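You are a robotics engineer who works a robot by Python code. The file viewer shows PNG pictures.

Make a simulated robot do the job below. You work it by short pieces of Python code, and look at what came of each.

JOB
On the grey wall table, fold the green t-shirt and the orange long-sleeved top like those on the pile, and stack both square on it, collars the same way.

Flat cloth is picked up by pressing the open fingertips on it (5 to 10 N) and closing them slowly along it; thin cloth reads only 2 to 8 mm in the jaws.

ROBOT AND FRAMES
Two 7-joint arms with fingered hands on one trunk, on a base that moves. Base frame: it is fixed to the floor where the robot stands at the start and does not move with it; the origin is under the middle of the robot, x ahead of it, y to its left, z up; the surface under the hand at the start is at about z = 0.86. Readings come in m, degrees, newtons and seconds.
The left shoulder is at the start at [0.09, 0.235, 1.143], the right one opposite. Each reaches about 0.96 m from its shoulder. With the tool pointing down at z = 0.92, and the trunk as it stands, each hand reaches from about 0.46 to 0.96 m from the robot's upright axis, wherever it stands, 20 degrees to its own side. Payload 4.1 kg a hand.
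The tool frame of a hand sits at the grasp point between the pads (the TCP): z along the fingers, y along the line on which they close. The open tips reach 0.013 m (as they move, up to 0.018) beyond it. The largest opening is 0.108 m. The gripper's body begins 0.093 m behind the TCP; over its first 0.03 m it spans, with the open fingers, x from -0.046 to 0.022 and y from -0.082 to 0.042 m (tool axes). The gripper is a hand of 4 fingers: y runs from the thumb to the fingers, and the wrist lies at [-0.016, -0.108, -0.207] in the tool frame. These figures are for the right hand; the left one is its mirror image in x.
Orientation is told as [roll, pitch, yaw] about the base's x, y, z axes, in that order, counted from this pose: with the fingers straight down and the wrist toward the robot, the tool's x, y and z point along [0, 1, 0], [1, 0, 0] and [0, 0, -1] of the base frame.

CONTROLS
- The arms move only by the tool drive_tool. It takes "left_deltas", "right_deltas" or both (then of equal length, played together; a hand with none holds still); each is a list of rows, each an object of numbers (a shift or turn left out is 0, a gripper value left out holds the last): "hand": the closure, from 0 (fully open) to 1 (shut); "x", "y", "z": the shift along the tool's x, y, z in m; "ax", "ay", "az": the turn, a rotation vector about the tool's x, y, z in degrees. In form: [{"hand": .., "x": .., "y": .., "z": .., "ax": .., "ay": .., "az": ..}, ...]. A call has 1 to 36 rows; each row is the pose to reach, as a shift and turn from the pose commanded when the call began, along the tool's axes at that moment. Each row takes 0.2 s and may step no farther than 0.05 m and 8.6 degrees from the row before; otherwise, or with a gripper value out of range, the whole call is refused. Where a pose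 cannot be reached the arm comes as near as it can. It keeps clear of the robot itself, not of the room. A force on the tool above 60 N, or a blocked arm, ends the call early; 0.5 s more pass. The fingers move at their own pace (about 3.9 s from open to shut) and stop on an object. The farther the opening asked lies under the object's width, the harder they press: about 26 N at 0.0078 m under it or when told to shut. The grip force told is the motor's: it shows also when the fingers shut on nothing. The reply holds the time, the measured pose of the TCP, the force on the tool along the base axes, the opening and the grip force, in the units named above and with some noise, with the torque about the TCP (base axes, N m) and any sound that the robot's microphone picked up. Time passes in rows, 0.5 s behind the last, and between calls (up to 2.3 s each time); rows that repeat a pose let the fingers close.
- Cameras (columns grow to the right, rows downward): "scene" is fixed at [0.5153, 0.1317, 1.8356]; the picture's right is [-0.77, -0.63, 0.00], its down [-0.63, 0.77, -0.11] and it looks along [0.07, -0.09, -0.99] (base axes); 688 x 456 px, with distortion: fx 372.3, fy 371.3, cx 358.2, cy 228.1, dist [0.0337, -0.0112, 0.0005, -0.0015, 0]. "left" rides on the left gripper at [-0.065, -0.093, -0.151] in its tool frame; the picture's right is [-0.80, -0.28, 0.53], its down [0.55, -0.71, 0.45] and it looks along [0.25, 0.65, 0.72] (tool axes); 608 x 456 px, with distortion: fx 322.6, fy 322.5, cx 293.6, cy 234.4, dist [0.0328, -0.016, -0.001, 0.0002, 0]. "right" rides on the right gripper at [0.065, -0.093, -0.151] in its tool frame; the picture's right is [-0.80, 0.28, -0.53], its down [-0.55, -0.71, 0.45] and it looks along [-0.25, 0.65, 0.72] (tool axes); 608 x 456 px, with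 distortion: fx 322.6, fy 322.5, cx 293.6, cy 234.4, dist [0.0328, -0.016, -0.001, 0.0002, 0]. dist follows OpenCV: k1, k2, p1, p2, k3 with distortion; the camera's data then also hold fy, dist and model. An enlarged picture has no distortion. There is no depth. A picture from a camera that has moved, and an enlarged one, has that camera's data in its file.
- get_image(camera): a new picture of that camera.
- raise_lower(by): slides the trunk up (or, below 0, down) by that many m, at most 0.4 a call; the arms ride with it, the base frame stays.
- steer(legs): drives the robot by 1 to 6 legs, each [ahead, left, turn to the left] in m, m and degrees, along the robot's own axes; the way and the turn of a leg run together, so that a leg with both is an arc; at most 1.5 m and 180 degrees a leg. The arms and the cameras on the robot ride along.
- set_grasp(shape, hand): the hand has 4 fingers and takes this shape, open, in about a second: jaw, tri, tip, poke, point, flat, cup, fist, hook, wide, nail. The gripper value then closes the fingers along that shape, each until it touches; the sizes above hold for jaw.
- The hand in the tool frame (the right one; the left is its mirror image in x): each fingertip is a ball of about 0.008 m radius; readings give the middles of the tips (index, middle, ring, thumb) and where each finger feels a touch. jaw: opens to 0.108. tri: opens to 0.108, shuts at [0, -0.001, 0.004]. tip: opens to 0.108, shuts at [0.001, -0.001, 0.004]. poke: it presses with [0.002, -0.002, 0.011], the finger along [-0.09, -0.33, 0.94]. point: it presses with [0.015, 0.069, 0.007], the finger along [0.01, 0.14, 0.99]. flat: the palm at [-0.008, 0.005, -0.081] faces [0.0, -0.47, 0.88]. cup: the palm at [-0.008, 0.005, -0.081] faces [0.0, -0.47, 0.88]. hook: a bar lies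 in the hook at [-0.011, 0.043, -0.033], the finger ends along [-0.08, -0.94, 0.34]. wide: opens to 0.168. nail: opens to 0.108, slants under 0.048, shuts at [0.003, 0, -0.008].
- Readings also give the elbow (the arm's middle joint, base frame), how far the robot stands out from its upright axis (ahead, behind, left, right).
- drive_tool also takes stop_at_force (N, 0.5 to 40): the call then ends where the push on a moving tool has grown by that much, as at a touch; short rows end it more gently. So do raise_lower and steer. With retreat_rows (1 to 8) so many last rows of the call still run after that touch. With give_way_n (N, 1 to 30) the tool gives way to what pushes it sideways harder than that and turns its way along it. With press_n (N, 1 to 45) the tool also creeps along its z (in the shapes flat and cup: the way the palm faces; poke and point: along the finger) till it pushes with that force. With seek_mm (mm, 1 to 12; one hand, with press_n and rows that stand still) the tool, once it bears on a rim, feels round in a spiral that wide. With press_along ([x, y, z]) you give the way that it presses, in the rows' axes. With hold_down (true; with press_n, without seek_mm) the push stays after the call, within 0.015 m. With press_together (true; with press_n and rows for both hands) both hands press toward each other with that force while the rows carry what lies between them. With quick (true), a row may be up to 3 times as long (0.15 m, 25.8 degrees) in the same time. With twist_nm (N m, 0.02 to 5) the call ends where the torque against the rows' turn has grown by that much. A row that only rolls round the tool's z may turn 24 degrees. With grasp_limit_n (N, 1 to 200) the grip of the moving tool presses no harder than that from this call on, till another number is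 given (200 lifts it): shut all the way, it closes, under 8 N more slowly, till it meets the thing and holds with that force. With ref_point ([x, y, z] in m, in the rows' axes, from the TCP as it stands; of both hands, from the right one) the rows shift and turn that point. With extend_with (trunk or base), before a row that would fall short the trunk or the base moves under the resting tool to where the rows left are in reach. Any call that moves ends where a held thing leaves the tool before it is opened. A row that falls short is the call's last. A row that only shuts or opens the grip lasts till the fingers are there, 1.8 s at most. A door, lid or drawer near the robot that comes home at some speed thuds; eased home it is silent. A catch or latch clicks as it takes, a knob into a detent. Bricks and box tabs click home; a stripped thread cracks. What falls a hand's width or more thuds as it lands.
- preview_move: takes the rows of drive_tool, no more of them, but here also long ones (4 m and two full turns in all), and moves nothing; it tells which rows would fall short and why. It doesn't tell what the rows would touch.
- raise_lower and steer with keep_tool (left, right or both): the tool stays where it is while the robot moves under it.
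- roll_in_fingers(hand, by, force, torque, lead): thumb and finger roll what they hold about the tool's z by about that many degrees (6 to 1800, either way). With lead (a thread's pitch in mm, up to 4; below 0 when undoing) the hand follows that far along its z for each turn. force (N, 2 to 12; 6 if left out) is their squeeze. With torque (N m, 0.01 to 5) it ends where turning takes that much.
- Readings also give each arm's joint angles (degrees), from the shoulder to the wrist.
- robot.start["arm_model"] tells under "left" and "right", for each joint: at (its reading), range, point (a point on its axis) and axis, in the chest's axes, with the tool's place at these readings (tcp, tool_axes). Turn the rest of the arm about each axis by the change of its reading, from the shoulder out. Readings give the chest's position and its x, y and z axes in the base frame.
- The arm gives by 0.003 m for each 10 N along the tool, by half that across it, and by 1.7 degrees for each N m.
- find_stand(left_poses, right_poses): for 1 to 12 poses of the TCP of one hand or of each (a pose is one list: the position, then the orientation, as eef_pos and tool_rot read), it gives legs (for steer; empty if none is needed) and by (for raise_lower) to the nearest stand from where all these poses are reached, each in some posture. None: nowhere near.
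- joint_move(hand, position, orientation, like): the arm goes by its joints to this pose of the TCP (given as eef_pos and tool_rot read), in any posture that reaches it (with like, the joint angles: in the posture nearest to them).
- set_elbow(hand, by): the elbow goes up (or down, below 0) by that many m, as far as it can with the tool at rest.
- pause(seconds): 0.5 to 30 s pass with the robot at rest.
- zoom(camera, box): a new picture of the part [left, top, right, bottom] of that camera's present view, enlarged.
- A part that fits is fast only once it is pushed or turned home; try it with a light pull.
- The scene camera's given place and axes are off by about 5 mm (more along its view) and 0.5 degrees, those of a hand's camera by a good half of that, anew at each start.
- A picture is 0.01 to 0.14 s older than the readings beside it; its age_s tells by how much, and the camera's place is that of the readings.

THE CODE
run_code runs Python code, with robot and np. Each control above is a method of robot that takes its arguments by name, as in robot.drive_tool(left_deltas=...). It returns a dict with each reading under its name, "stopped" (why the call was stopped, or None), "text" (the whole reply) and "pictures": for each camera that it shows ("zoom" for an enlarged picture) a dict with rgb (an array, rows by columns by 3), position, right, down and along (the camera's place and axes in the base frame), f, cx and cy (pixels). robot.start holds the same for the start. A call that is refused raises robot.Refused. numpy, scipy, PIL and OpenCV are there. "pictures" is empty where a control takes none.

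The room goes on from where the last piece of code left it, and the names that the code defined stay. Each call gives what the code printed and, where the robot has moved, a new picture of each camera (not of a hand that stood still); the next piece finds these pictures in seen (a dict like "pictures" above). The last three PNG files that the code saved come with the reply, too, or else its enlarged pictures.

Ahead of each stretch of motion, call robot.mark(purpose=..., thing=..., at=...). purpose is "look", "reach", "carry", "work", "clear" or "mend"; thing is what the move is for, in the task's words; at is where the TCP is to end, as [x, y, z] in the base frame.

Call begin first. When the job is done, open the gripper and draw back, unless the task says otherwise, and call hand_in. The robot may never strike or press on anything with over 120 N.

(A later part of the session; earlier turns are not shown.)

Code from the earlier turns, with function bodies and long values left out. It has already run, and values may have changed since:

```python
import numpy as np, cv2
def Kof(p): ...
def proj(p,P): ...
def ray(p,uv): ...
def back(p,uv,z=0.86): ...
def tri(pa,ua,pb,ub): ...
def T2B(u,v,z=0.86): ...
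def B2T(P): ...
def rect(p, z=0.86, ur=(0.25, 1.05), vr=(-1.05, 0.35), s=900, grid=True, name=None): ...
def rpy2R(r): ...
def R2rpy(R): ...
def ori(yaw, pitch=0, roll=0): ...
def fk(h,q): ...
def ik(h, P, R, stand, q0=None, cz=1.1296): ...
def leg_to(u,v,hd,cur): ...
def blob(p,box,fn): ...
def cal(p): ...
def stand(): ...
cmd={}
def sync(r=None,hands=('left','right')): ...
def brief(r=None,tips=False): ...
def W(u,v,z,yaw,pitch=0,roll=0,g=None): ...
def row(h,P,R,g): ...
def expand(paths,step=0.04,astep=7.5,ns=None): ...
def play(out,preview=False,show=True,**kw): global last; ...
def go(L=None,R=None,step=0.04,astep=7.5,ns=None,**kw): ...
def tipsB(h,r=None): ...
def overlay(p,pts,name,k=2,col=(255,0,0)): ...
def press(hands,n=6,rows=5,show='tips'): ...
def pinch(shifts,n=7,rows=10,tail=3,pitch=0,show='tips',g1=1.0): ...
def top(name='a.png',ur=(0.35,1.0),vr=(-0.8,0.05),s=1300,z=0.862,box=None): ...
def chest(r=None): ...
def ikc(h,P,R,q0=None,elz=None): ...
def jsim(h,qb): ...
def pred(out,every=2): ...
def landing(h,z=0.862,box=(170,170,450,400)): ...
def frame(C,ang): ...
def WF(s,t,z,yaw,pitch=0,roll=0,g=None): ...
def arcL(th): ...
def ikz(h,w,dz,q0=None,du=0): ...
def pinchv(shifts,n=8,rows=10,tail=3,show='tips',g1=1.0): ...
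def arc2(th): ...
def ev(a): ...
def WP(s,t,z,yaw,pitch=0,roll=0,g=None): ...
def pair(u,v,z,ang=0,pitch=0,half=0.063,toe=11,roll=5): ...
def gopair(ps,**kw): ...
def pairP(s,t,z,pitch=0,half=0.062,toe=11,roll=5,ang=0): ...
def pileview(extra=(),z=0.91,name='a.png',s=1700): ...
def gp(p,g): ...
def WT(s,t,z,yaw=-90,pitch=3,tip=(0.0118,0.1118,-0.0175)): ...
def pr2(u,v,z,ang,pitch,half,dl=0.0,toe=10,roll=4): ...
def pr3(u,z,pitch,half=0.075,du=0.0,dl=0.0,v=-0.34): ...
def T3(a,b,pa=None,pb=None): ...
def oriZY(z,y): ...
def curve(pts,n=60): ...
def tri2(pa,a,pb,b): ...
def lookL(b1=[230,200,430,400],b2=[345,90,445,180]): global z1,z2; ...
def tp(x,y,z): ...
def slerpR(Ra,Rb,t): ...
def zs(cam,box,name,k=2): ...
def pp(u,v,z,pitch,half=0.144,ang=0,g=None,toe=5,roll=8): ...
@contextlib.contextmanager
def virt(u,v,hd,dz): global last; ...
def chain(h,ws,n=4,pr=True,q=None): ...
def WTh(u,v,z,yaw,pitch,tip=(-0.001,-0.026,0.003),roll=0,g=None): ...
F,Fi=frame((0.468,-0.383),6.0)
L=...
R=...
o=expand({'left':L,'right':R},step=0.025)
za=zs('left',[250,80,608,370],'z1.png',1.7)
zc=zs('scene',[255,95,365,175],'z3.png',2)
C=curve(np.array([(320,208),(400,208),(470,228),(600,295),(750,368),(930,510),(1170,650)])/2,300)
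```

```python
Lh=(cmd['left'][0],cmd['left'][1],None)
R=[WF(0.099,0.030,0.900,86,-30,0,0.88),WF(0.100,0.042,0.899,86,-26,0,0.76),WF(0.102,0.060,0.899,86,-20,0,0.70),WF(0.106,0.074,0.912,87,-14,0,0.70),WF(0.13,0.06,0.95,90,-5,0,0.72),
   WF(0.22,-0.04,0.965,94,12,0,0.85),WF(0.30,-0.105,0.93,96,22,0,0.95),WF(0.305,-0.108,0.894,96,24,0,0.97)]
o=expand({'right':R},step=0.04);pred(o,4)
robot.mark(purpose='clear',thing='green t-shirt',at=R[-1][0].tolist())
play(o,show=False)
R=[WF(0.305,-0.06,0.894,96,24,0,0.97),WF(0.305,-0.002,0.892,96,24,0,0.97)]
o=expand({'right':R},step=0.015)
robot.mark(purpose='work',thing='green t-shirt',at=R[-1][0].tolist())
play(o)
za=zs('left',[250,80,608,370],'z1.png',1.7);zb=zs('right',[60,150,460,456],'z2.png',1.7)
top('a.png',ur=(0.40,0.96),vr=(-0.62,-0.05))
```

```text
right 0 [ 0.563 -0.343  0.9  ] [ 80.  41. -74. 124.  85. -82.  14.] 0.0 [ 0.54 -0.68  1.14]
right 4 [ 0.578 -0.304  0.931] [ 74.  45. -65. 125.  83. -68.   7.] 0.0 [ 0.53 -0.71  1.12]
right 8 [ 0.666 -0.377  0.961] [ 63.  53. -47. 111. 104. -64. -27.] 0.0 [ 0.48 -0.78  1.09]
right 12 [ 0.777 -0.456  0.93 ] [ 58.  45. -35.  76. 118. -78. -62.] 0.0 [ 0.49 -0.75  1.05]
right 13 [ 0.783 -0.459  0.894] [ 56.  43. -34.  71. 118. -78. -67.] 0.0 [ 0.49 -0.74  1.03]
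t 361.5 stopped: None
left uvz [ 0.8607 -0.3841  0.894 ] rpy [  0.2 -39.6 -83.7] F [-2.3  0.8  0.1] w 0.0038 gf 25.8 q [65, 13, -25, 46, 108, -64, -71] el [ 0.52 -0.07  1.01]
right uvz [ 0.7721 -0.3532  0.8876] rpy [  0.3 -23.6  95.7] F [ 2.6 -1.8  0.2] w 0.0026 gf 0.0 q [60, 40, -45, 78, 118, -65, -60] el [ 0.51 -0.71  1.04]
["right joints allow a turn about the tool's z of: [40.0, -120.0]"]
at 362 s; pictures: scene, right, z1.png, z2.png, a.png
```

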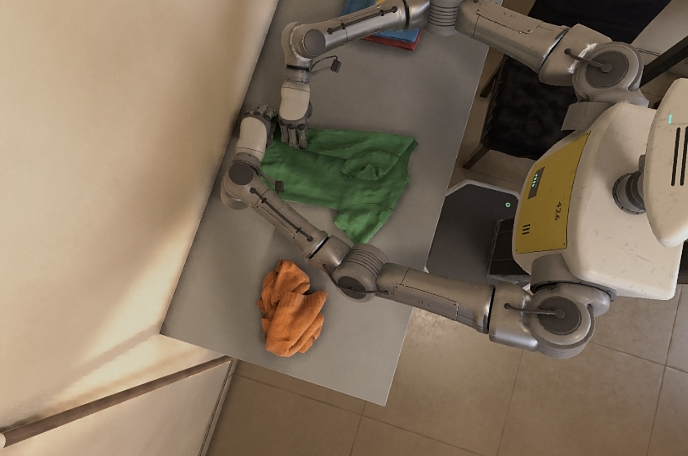

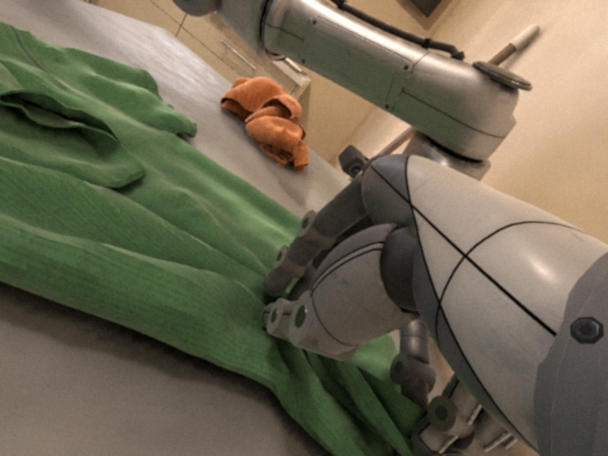

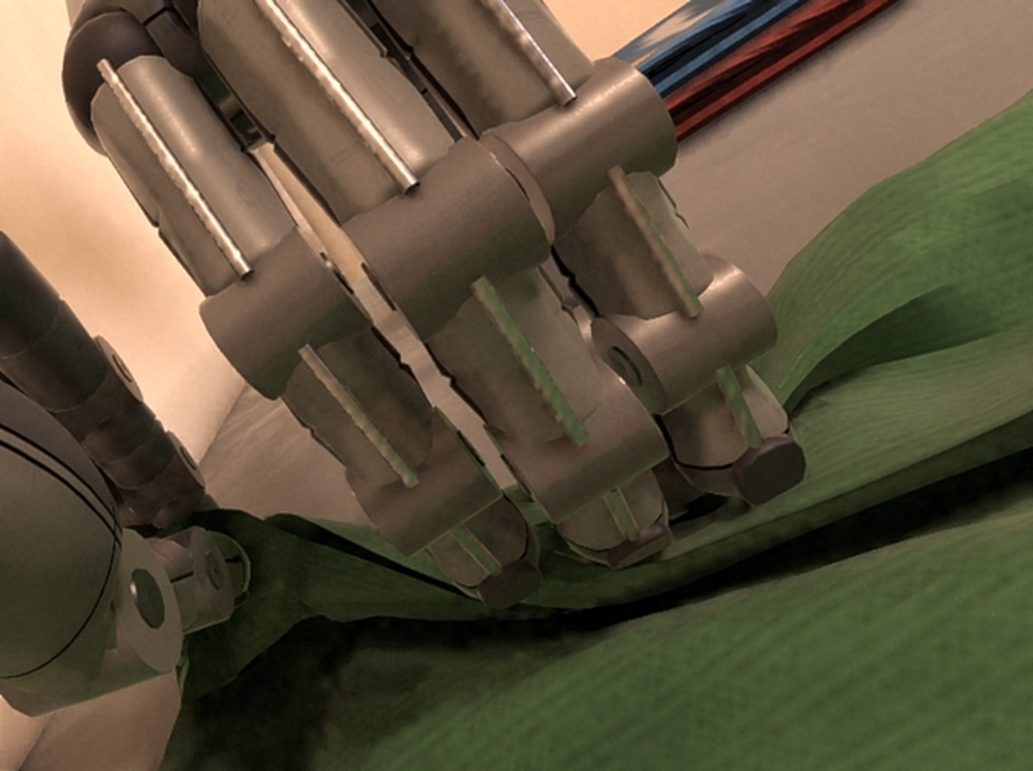

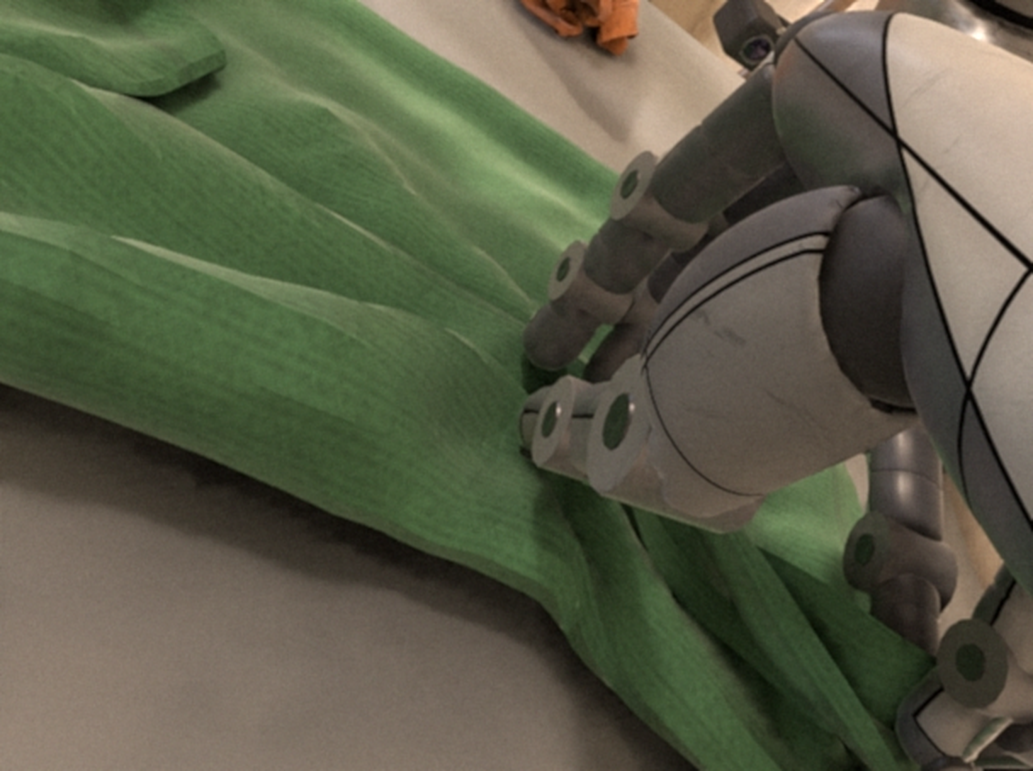

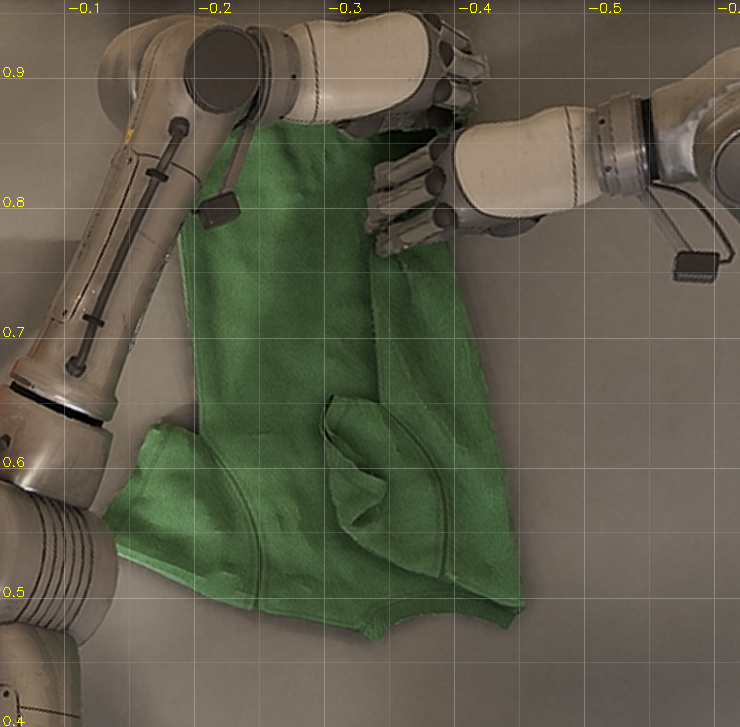

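```python
R=[WF(0.305,-0.004,0.889,96,16,0,0.97),WF(0.305,-0.044,0.889,96,12,0,0.97)]
o=expand({'right':R},step=0.01)
robot.mark(purpose='mend',thing='green t-shirt',at=R[-1][0].tolist())
play(o)
za=zs('left',[250,80,608,370],'z1.png',1.7);zb=zs('right',[60,150,460,456],'z2.png',1.7)
top('a.png',ur=(0.40,0.96),vr=(-0.62,-0.05))
```

```text
t 363.3 stopped: None
left uvz [ 0.8607 -0.3842  0.894 ] rpy [  0.2 -39.6 -83.7] F [-2.1  0.7  0.1] w 0.0038 gf 26.2 q [65, 13, -25, 46, 108, -64, -71] el [ 0.52 -0.07  1.01]
right uvz [ 0.7765 -0.3958  0.8848] rpy [  0.1 -11.6  95.9] F [0.4 0.1 0.4] w 0.0028 gf 0.2 q [64, 43, -50, 80, 112, -68, -54] el [ 0.51 -0.72  1.06]
["right joints allow a turn about the tool's z of: [200.0, -120.0]"]
at 364 s; pictures: scene, right, z1.png, z2.png, a.png
```

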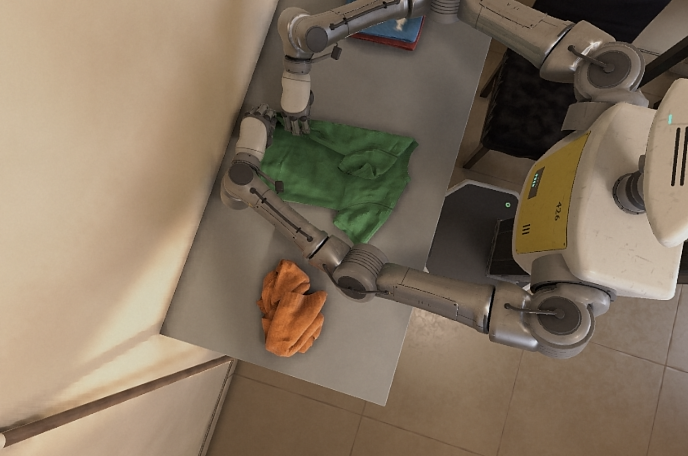

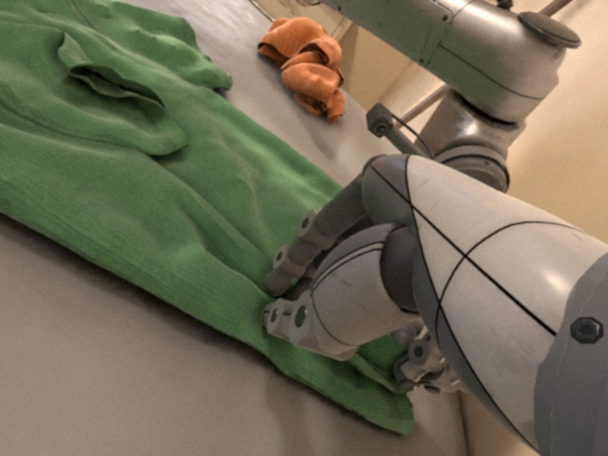

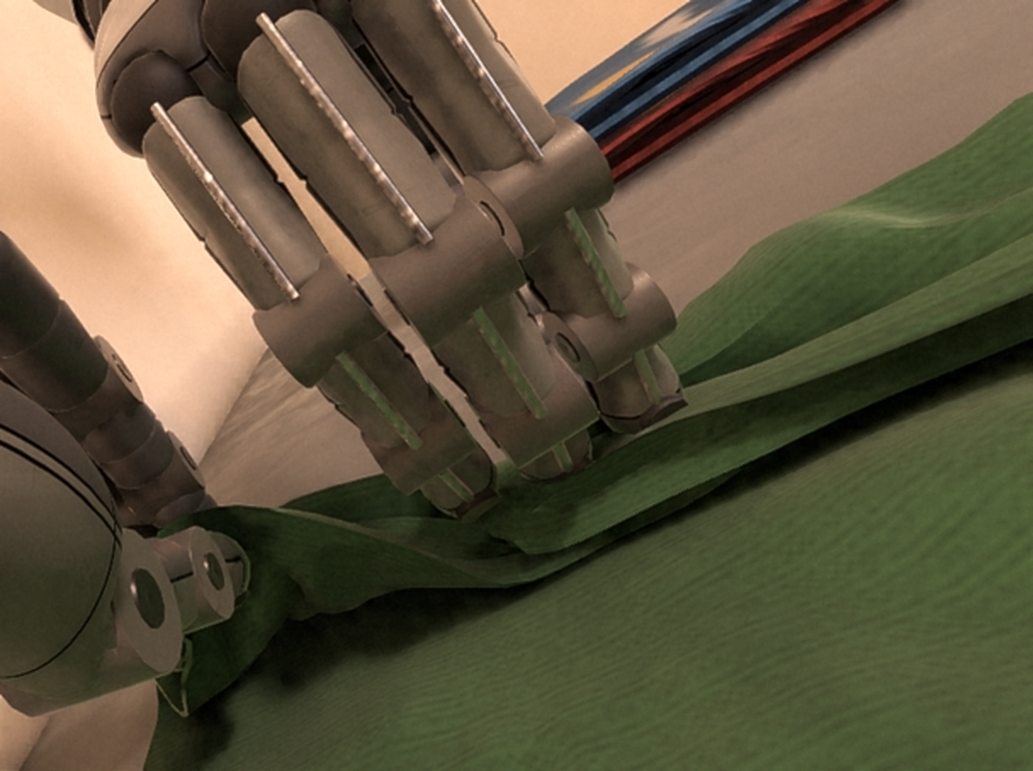

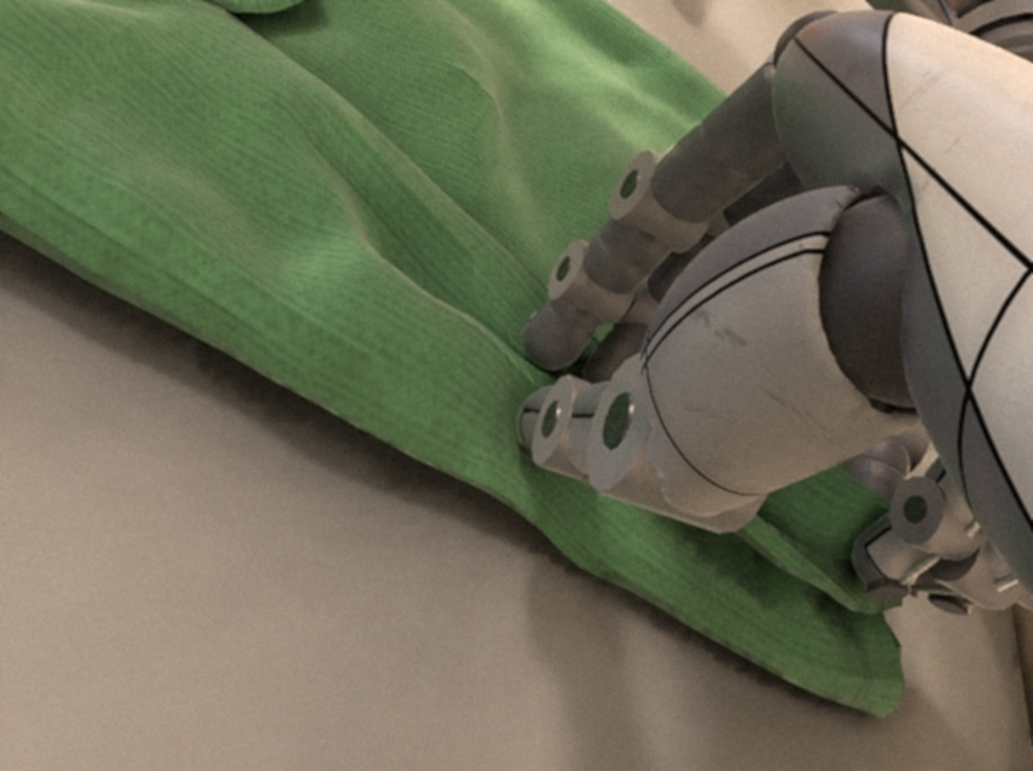

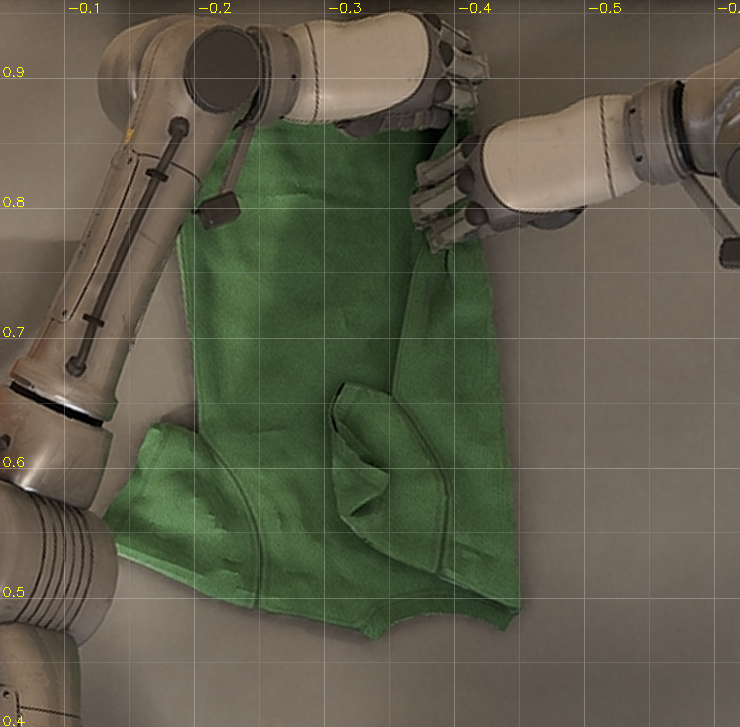

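```python
Rh=(cmd['right'][0],cmd['right'][1],None)
L=[WF(0.391,-0.046,0.900,-84,34,0,0.88),WF(0.391,-0.050,0.902,-84,26,0,0.76),WF(0.392,-0.054,0.900,-83,18,0,0.68),WF(0.393,-0.050,0.895,-82,10,0,0.66),WF(0.394,-0.030,0.892,-80,4,0,0.66),WF(0.394,-0.005,0.892,-80,2,0,0.66),WF(0.394,0.018,0.894,-78,2,0,0.66),WF(0.390,0.04,0.915,-76,4,0,0.66),WF(0.36,0.09,0.96,-72,6,0,0.67)]
R=[Rh]*7+[WF(0.305,-0.046,0.90,96,12,0,0.95),WF(0.305,-0.05,0.94,92,10,0,0.85)]
o=expand({'left':L,'right':R},step=0.04,astep=8.2);pred(o,5)
robot.mark(purpose='clear',thing='green t-shirt',at=L[-1][0].tolist())
play(o)
top('a.png',ur=(0.40,0.96),vr=(-0.62,-0.05))
```

```text
left 0 [ 0.862 -0.388  0.9  ] [ 68.  13. -28.  44. 105. -64. -68.] 0.0 [ 0.53 -0.08  1.03]
left 5 [ 0.86  -0.347  0.892] [ 77.  14. -45.  48.  87. -71. -44.] 0.0 [ 0.54 -0.09  1.08]
left 9 [ 0.817 -0.256  0.96 ] [ 66.  33. -39.  81.  85. -73. -23.] 0.0 [0.51 0.05 1.06]
right 0 [ 0.776 -0.395  0.889] [ 64.  43. -50.  79. 112. -69. -55.] 0.0 [ 0.51 -0.72  1.06]
right 5 [ 0.776 -0.395  0.889] [ 64.  43. -50.  79. 112. -69. -55.] 0.0 [ 0.51 -0.72  1.06]
right 9 [ 0.777 -0.401  0.94 ] [ 67.  46. -50.  84. 111. -68. -46.] 0.0 [ 0.51 -0.73  1.09]
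t 366.9 stopped: None
left uvz [ 0.814  -0.2542  0.9572] rpy [  0.2  -5.9 -71.7] F [1.2 0.3 0. ] w 0.0343 gf 0.1 q [67, 36, -43, 84, 86, -70, -21] el [0.51 0.06 1.07]
right uvz [ 0.7765 -0.4007  0.9358] rpy [ 0.3 -9.7 92.1] F [ 1.1 -0.5 -0.7] w 0.0148 gf 0.1 q [68, 47, -51, 85, 111, -68, -46] el [ 0.51 -0.74  1.1 ]
["left joints allow a turn about the tool's z of: [50.0, -190.0]", "right joints allow a turn about the tool's z of: [200.0, -130.0]"]
at 367 s; pictures: scene, right, left, a.png
```

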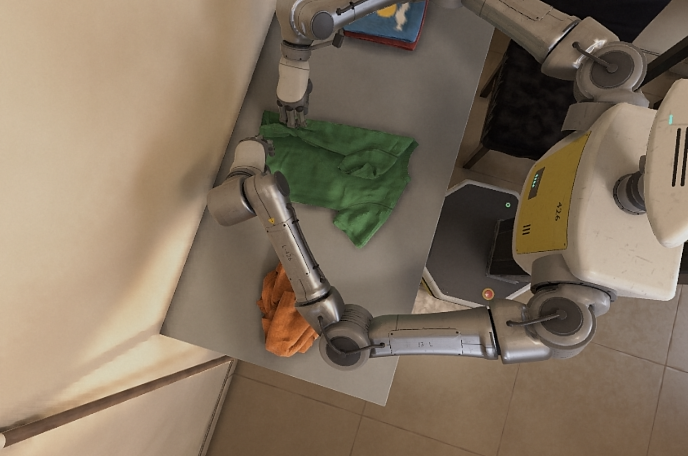

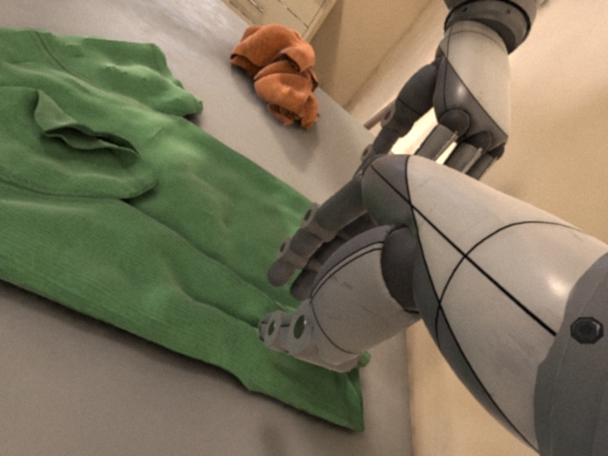

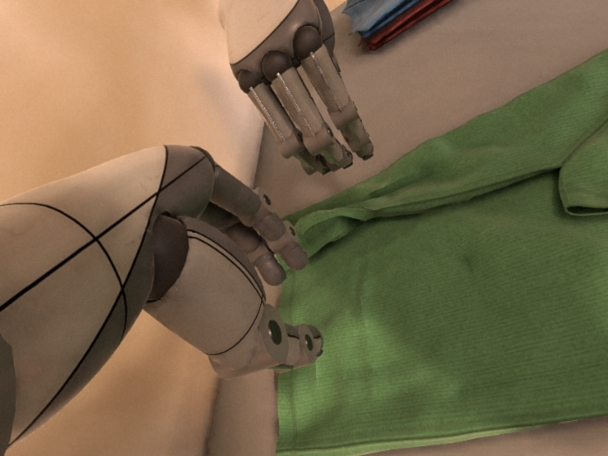

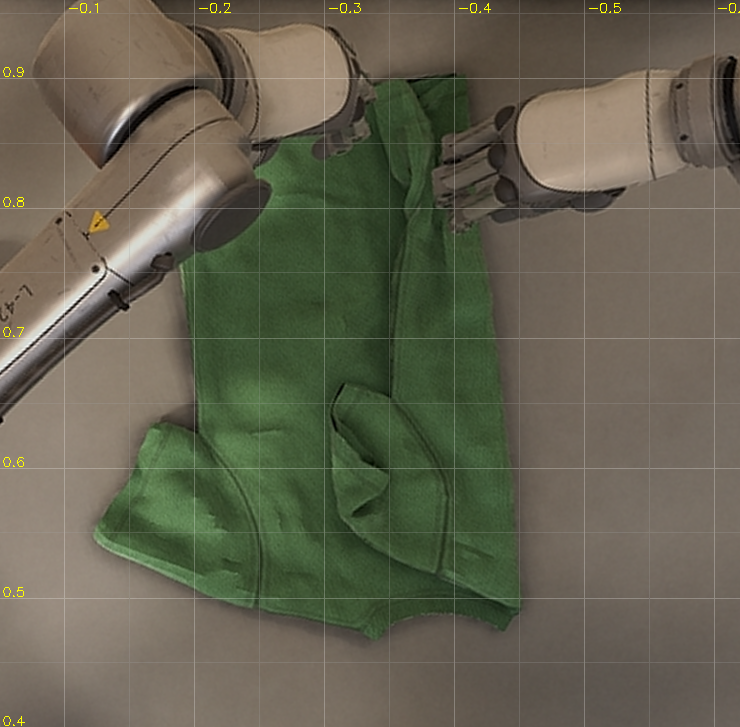

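```python
sync()
L=[WF(0.20,0.03,0.95,-80,3,0,0.78),WF(0.095,-0.018,0.91,-84,2,0,0.85),WF(0.09,-0.020,0.881,-84,2,0,0.85)]
R=[WF(0.305,-0.040,0.925,94,6,0,0.85),WF(0.305,-0.034,0.905,96,3,0,0.85),WF(0.305,-0.032,0.882,96,2,0,0.85)]
o=expand({'left':L,'right':R},step=0.04);pred(o,4)
robot.mark(purpose='work',thing='green t-shirt',at=L[-1][0].tolist())
play(o)
L=[WF(0.09,-0.052,0.881,-84,2,0,0.85)];R=[WF(0.305,-0.056,0.882,96,2,0,0.85)]
o=expand({'left':L,'right':R},step=0.008)
play(o)
top('a.png',ur=(0.40,0.96),vr=(-0.62,-0.05))
```

```text
left 0 [ 0.784 -0.27   0.956] [ 66.  36. -44.  90.  85. -70. -18.] 0.0 [0.51 0.07 1.06]
left 4 [ 0.664 -0.332  0.95 ] [ 62.  36. -47. 112.  79. -72.  -3.] 0.0 [0.5  0.07 1.04]
left 8 [ 0.564 -0.391  0.91 ] [ 58.  29. -54. 124.  67. -73.   9.] 0.0 [0.49 0.04 0.99]
left 9 [ 0.56  -0.393  0.881] [ 55.  29. -56. 123.  64. -72.   8.] 0.0 [0.48 0.04 0.97]
right 0 [ 0.776 -0.399  0.934] [ 68.  46. -51.  83. 111. -68. -47.] 0.0 [ 0.52 -0.73  1.1 ]
right 4 [ 0.776 -0.391  0.925] [ 69.  44. -53.  83. 109. -69. -47.] 0.0 [ 0.52 -0.72  1.1 ]
right 8 [ 0.775 -0.385  0.905] [ 70.  42. -55.  81. 107. -70. -48.] 0.0 [ 0.53 -0.71  1.09]
right 9 [ 0.775 -0.383  0.882] [ 69.  41. -57.  81. 105. -69. -48.] 0.0 [ 0.53 -0.7   1.08]
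t 370.0 stopped: None
left uvz [ 0.561  -0.3932  0.8806] rpy [  0.1  -1.9 -84.2] F [ 0.2 -0.4  0.8] w 0.0143 gf 0.1 q [57, 30, -58, 124, 64, -70, 9] el [0.48 0.04 0.98]
right uvz [ 0.7755 -0.3837  0.8817] rpy [-0.2 -2.  95.8] F [ 0.5 -0.   1.2] w 0.0149 gf 0.1 q [68, 42, -56, 82, 105, -69, -47] el [ 0.52 -0.7   1.08]
["left joints allow a turn about the tool's z of: [200.0, -80.0]", "right joints allow a turn about the tool's z of: [100.0, -80.0]"]
t 371.3 stopped: None
left uvz [ 0.564  -0.4255  0.881 ] rpy [  0.1  -1.9 -84.2] F [-0.7  0.5  0. ] w 0.0143 gf 0.0 q [59, 26, -59, 120, 62, -70, 10] el [0.49 0.01 0.98]
right uvz [ 0.7777 -0.4074  0.881 ] rpy [-0.2 -2.  95.8] F [1.1 1.1 0.5] w 0.015 gf 0.1 q [68, 44, -56, 82, 107, -69, -50] el [ 0.52 -0.72  1.09]
["left joints allow a turn about the tool's z of: [110.0, -80.0]", "right joints allow a turn about the tool's z of: [100.0, -120.0]"]
at 371 s; pictures: scene, right, left, a.png
```

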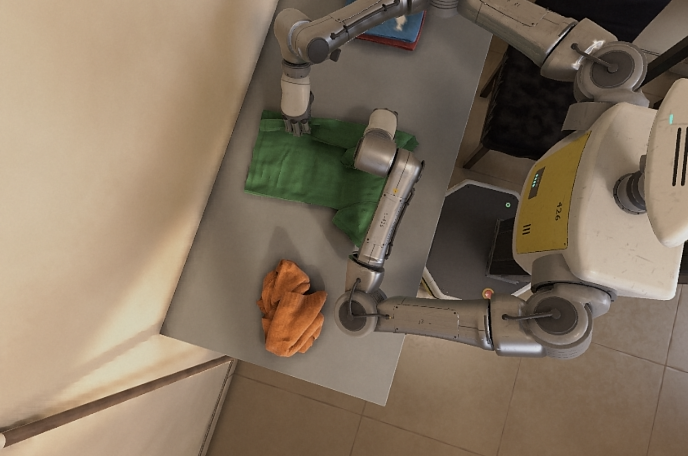

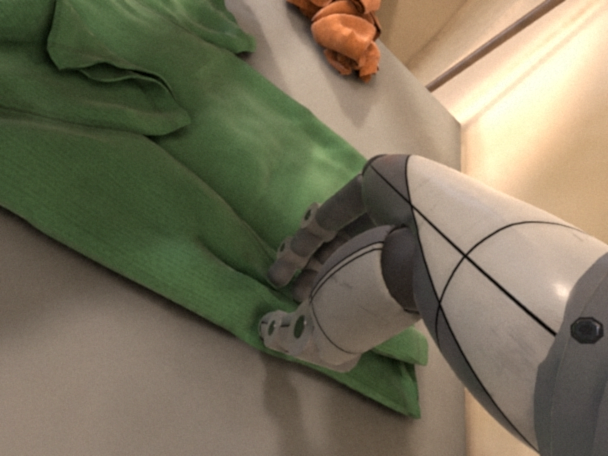

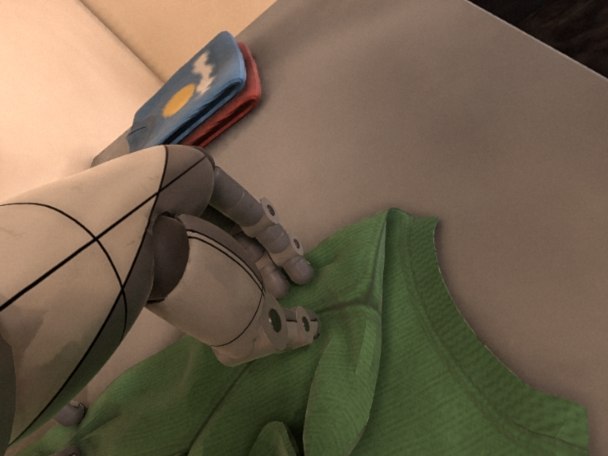

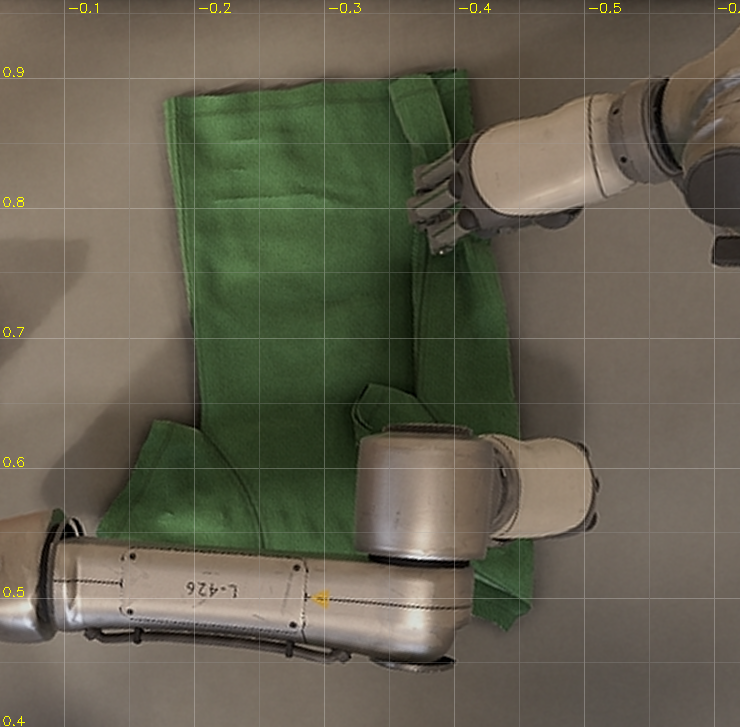

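```python
F,Fi=frame((0.474,-0.385),6.3)
L=[W(0.564,-0.424,0.92,-84,0,0,0.8),W(0.57,-0.36,0.96,-90,-3,0,0.72)]
R=[W(0.778,-0.407,0.92,94,2,0,0.8),W(0.79,-0.37,0.95,75,3,0,0.72)]
o=expand({'left':L,'right':R},step=0.04)
robot.mark(purpose='reach',thing='green t-shirt',at=T2B(0.579,-0.174,0.88).tolist())
play(o,show=False)
last=robot.set_elbow(hand='left',by=0.10);brief()
L=[W(0.575,-0.26,0.96,-104,0,0,0.68),W(0.579,-0.174,0.925,-116,2,0,0.67)]
R=[W(0.82,-0.28,0.95,40,3,0,0.68),W(0.853,-0.196,0.925,6,2,0,0.67)]
o=expand({'left':L,'right':R},step=0.04);pred(o,4);play(o,preview=True)
```

```text
t 373.6 stopped: None
left uvz [ 0.5718 -0.3596  0.9598] rpy [ -0.3   3.3 -90.2] F [-1.1 -1.  -1.7] w 0.0271 gf 0.0 q [80, 42, -68, 124, 87, -59, 5] el [0.51 0.07 1.16]
right uvz [ 0.7908 -0.3705  0.9489] rpy [-0.3 -3.1 75. ] F [ 0.7 -1.3  0.2] w 0.0276 gf 0.1 q [72, 46, -58, 92, 95, -60, -18] el [ 0.52 -0.72  1.12]
left 0 [ 0.571 -0.34   0.96 ] [ 78.  45. -66. 124.  91. -59.  -1.] 0.0 [0.51 0.09 1.15]
left 4 [ 0.575 -0.26   0.96 ] [ 72.  54. -59. 123. 106. -64. -26.] 0.0 [0.47 0.15 1.14]
left 8 [ 0.578 -0.191  0.932] [ 66.  59. -56. 119. 116. -70. -48.] 0.0 [0.44 0.18 1.12]
left 9 [ 0.579 -0.174  0.925] [ 64.  60. -55. 117. 117. -72. -53.] 0.0 [0.43 0.19 1.12]
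right 0 [ 0.796 -0.352  0.95 ] [ 73.  45. -60.  92.  88. -57.  -7.] 0.0 [ 0.53 -0.71  1.12]
right 4 [ 0.82 -0.28  0.95] [ 73.  34. -62.  91.  58. -63.  35.] 0.0 [ 0.55 -0.65  1.09]
right 8 [ 0.846 -0.213  0.93 ] [ 77.  18. -66.  76.  42. -74.  63.] 0.0 [ 0.56 -0.54  1.08]
right 9 [ 0.853 -0.196  0.925] [ 79.  14. -67.  70.  40. -76.  69.] 0.0 [ 0.55 -0.51  1.09]
10 rows; every row is in reach
left fingertips at the last pose, as now bent (base frame): [[0.593, 0.037, 0.921], [0.611, 0.036, 0.922], [0.628, 0.035, 0.926], [0.605, 0.083, 0.921]]
right fingertips at the last pose, as now bent (base frame): [[0.88, 0.161, 0.92], [0.89, 0.145, 0.922], [0.898, 0.13, 0.925], [0.845, 0.132, 0.921]]
at 374 s; pictures: scene, right, left
```

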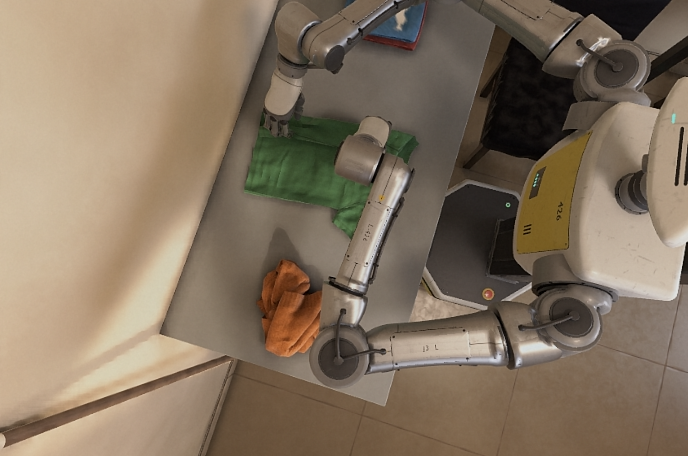

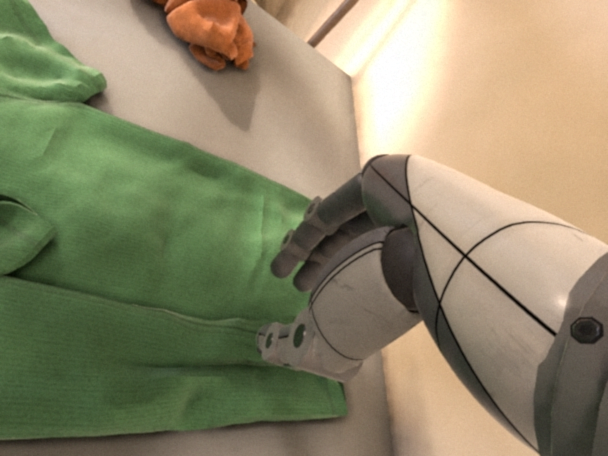

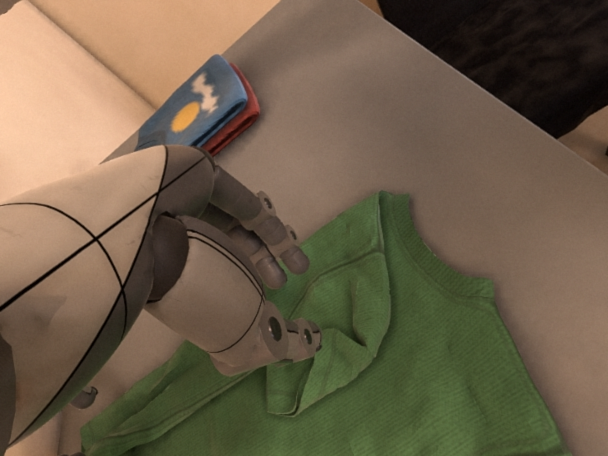

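```python
play(o)
za=zs('left',[200,200,420,400],'z1.png',1.5);zb=zs('right',[180,200,400,400],'z2.png',1.5)
def tipsdown(h,z=0.866):
    P,R=np.array(last[h+'_eef_pos']),rpy2R(last[h+'_tool_rot'])
    T=np.array([P+R@np.array(t) for t in last[h+'_fingertips']]);T[:,2]=z;return T
overlay(za,tipsdown('left'),'z1.png',k=2);overlay(zb,tipsdown('right'),'z2.png',k=2)
```

```text
t 376.1 stopped: None
left uvz [ 0.5805 -0.1735  0.9252] rpy [-1.000e-01 -2.200e+00 -1.158e+02] F [-0.4 -0.9  0.5] w 0.0327 gf 0.0 q [66, 61, -57, 118, 119, -71, -53] el [0.43 0.19 1.13]
right uvz [ 0.8542 -0.1967  0.9246] rpy [ 0.2 -2.2  5.6] F [ 0.7 -0.9  1. ] w 0.0337 gf 0.1 q [81, 16, -71, 72, 44, -75, 73] el [ 0.56 -0.52  1.1 ]
["left joints allow a turn about the tool's z of: [30.0, -120.0]", "right joints allow a turn about the tool's z of: [30.0, -80.0]"]
at 376 s; pictures: scene, right, left, z1.png, z2.png
```

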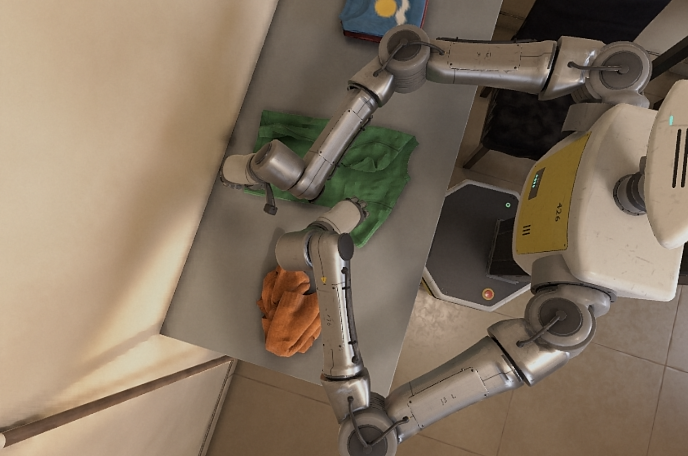

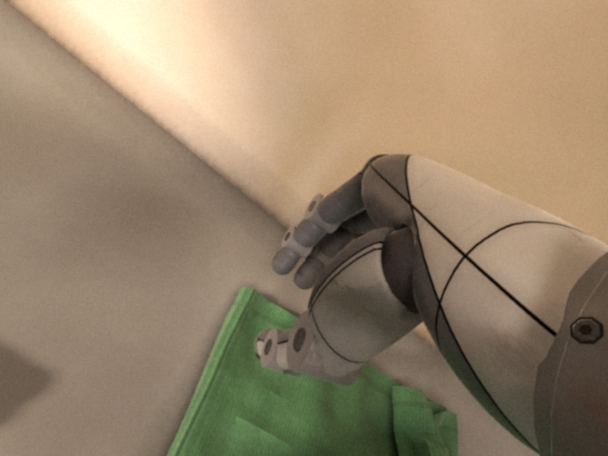

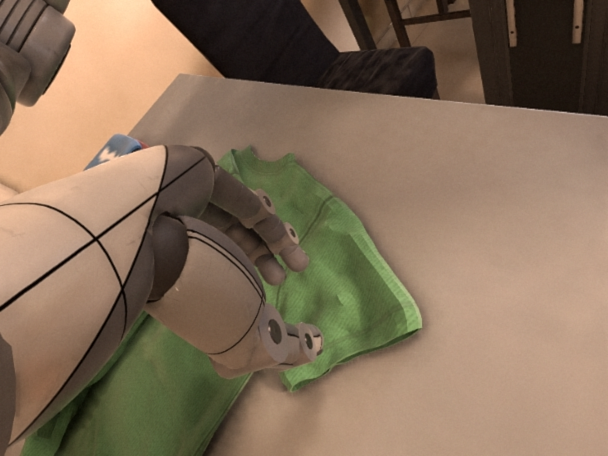

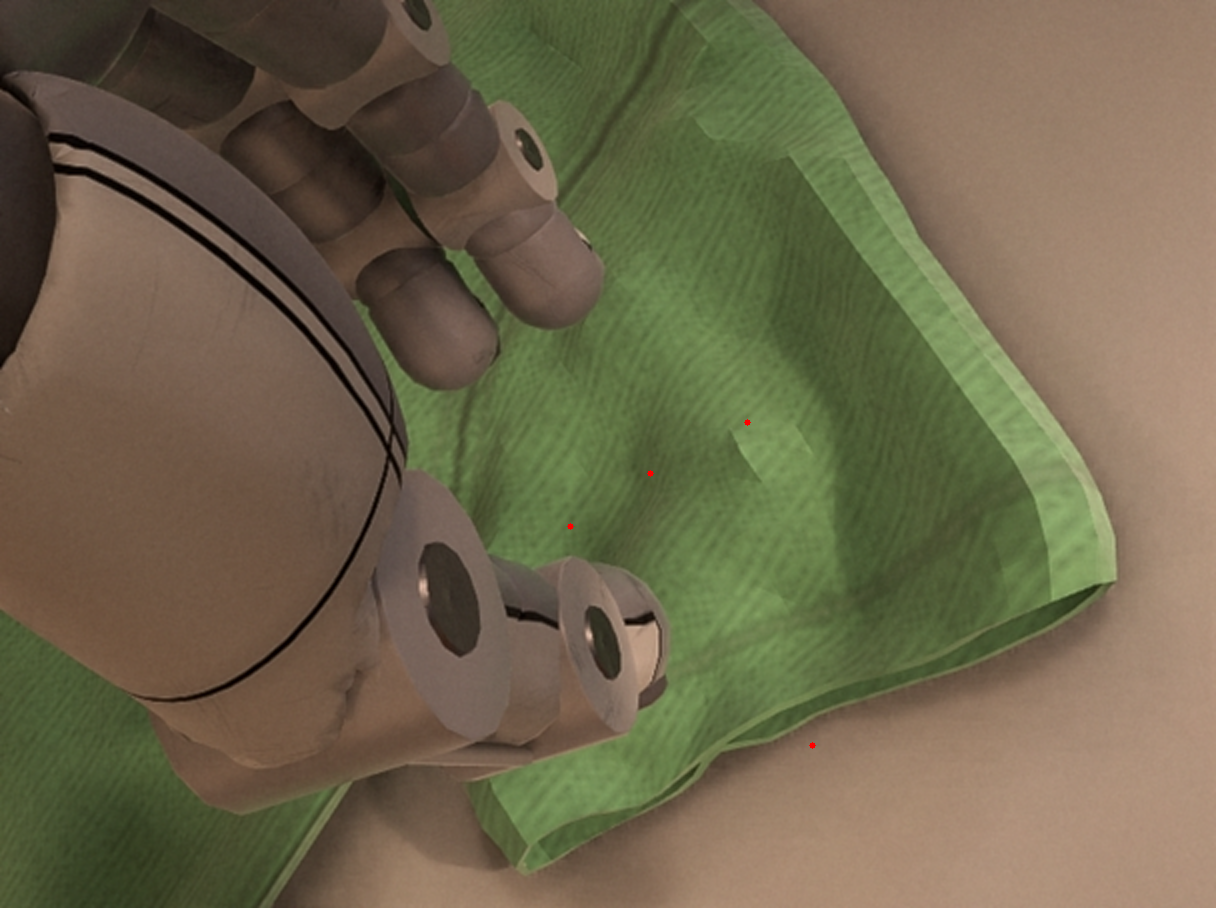

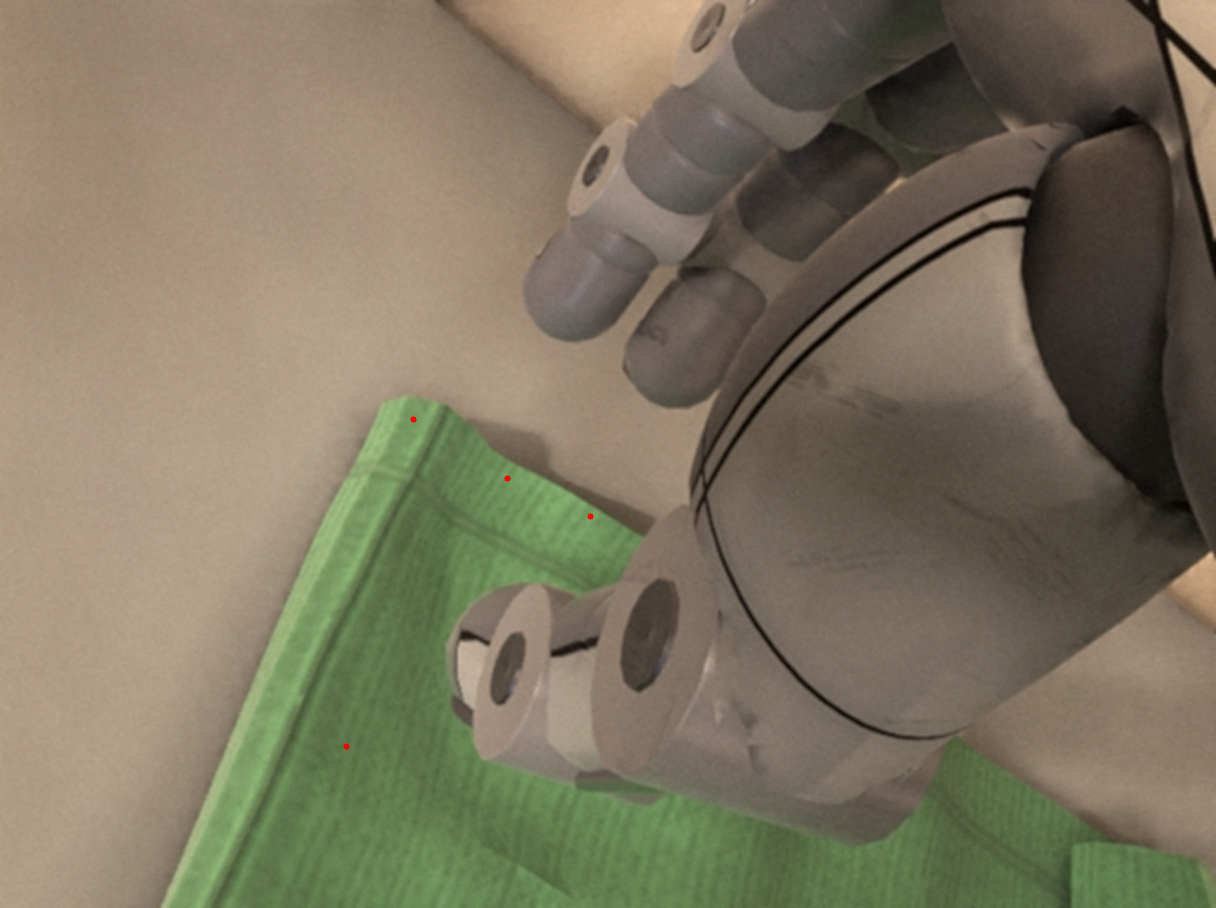

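```python
L=[W(0.5765,-0.181,0.879,-116,2,0,0.67)];R=[W(0.851,-0.193,0.879,6,2,0,0.67)]
o=expand({'left':L,'right':R},step=0.025)
robot.mark(purpose='reach',thing='green t-shirt',at=L[-1][0].tolist())
play(o,show=False)
press(('left','right'),7,5,show=True)
pinch({'left':0.017,'right':-0.018},n=8,rows=10)
za=zs('left',[200,200,420,400],'z1.png',1.5);zb=zs('right',[160,200,400,420],'z2.png',1.5)
```

```text
t 379.2 stopped: None
left uvz [ 0.577  -0.182   0.8742] rpy [ 1.000e-01 -1.700e+00 -1.163e+02] F [0.7 0.5 7. ] w 0.0352 gf 0.2 q [63, 59, -60, 118, 113, -67, -54] el [0.43 0.19 1.1 ]
right uvz [ 0.852  -0.1939  0.875 ] rpy [-0.  -2.   5.8] F [ 0.5 -2.6  6.9] w 0.0342 gf 0.0 q [78, 14, -74, 70, 41, -71, 74] el [ 0.55 -0.51  1.08]
["left joints allow a turn about the tool's z of: [30.0, -180.0]", "right joints allow a turn about the tool's z of: [30.0, -80.0]"]
t 382.3 stopped: None
left uvz [ 0.5688 -0.1964  0.8734] rpy [   0.    -2.1 -116.2] F [-0.2  2.9 11. ] w 0.0036 gf 26.3 q [63, 58, -61, 119, 112, -66, -52] el [0.44 0.18 1.1 ]
   tips [[-0.0098, 0.0096, 0.0042], [0.0095, 0.0075, 0.0023], [0.0274, 0.0042, 0.0012], [-0.0019, -0.0041, 0.0006]] {}
right uvz [ 0.834  -0.1934  0.8733] rpy [ 0.1 -2.4  5.9] F [2.8 0.3 7.9] w 0.0055 gf 26.2 q [77, 16, -74, 75, 39, -73, 77] el [ 0.55 -0.52  1.07]
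   tips [[0.0074, 0.011, 0.004], [-0.0104, 0.0081, 0.0029], [-0.0268, 0.0051, 0.0014], [0.0026, -0.0007, -0.0012]] {}
["left joints allow a turn about the tool's z of: [20.0, -170.0]", "right joints allow a turn about the tool's z of: [10.0, -90.0]"]
at 383 s; pictures: scene, right, left, z1.png, z2.png
```

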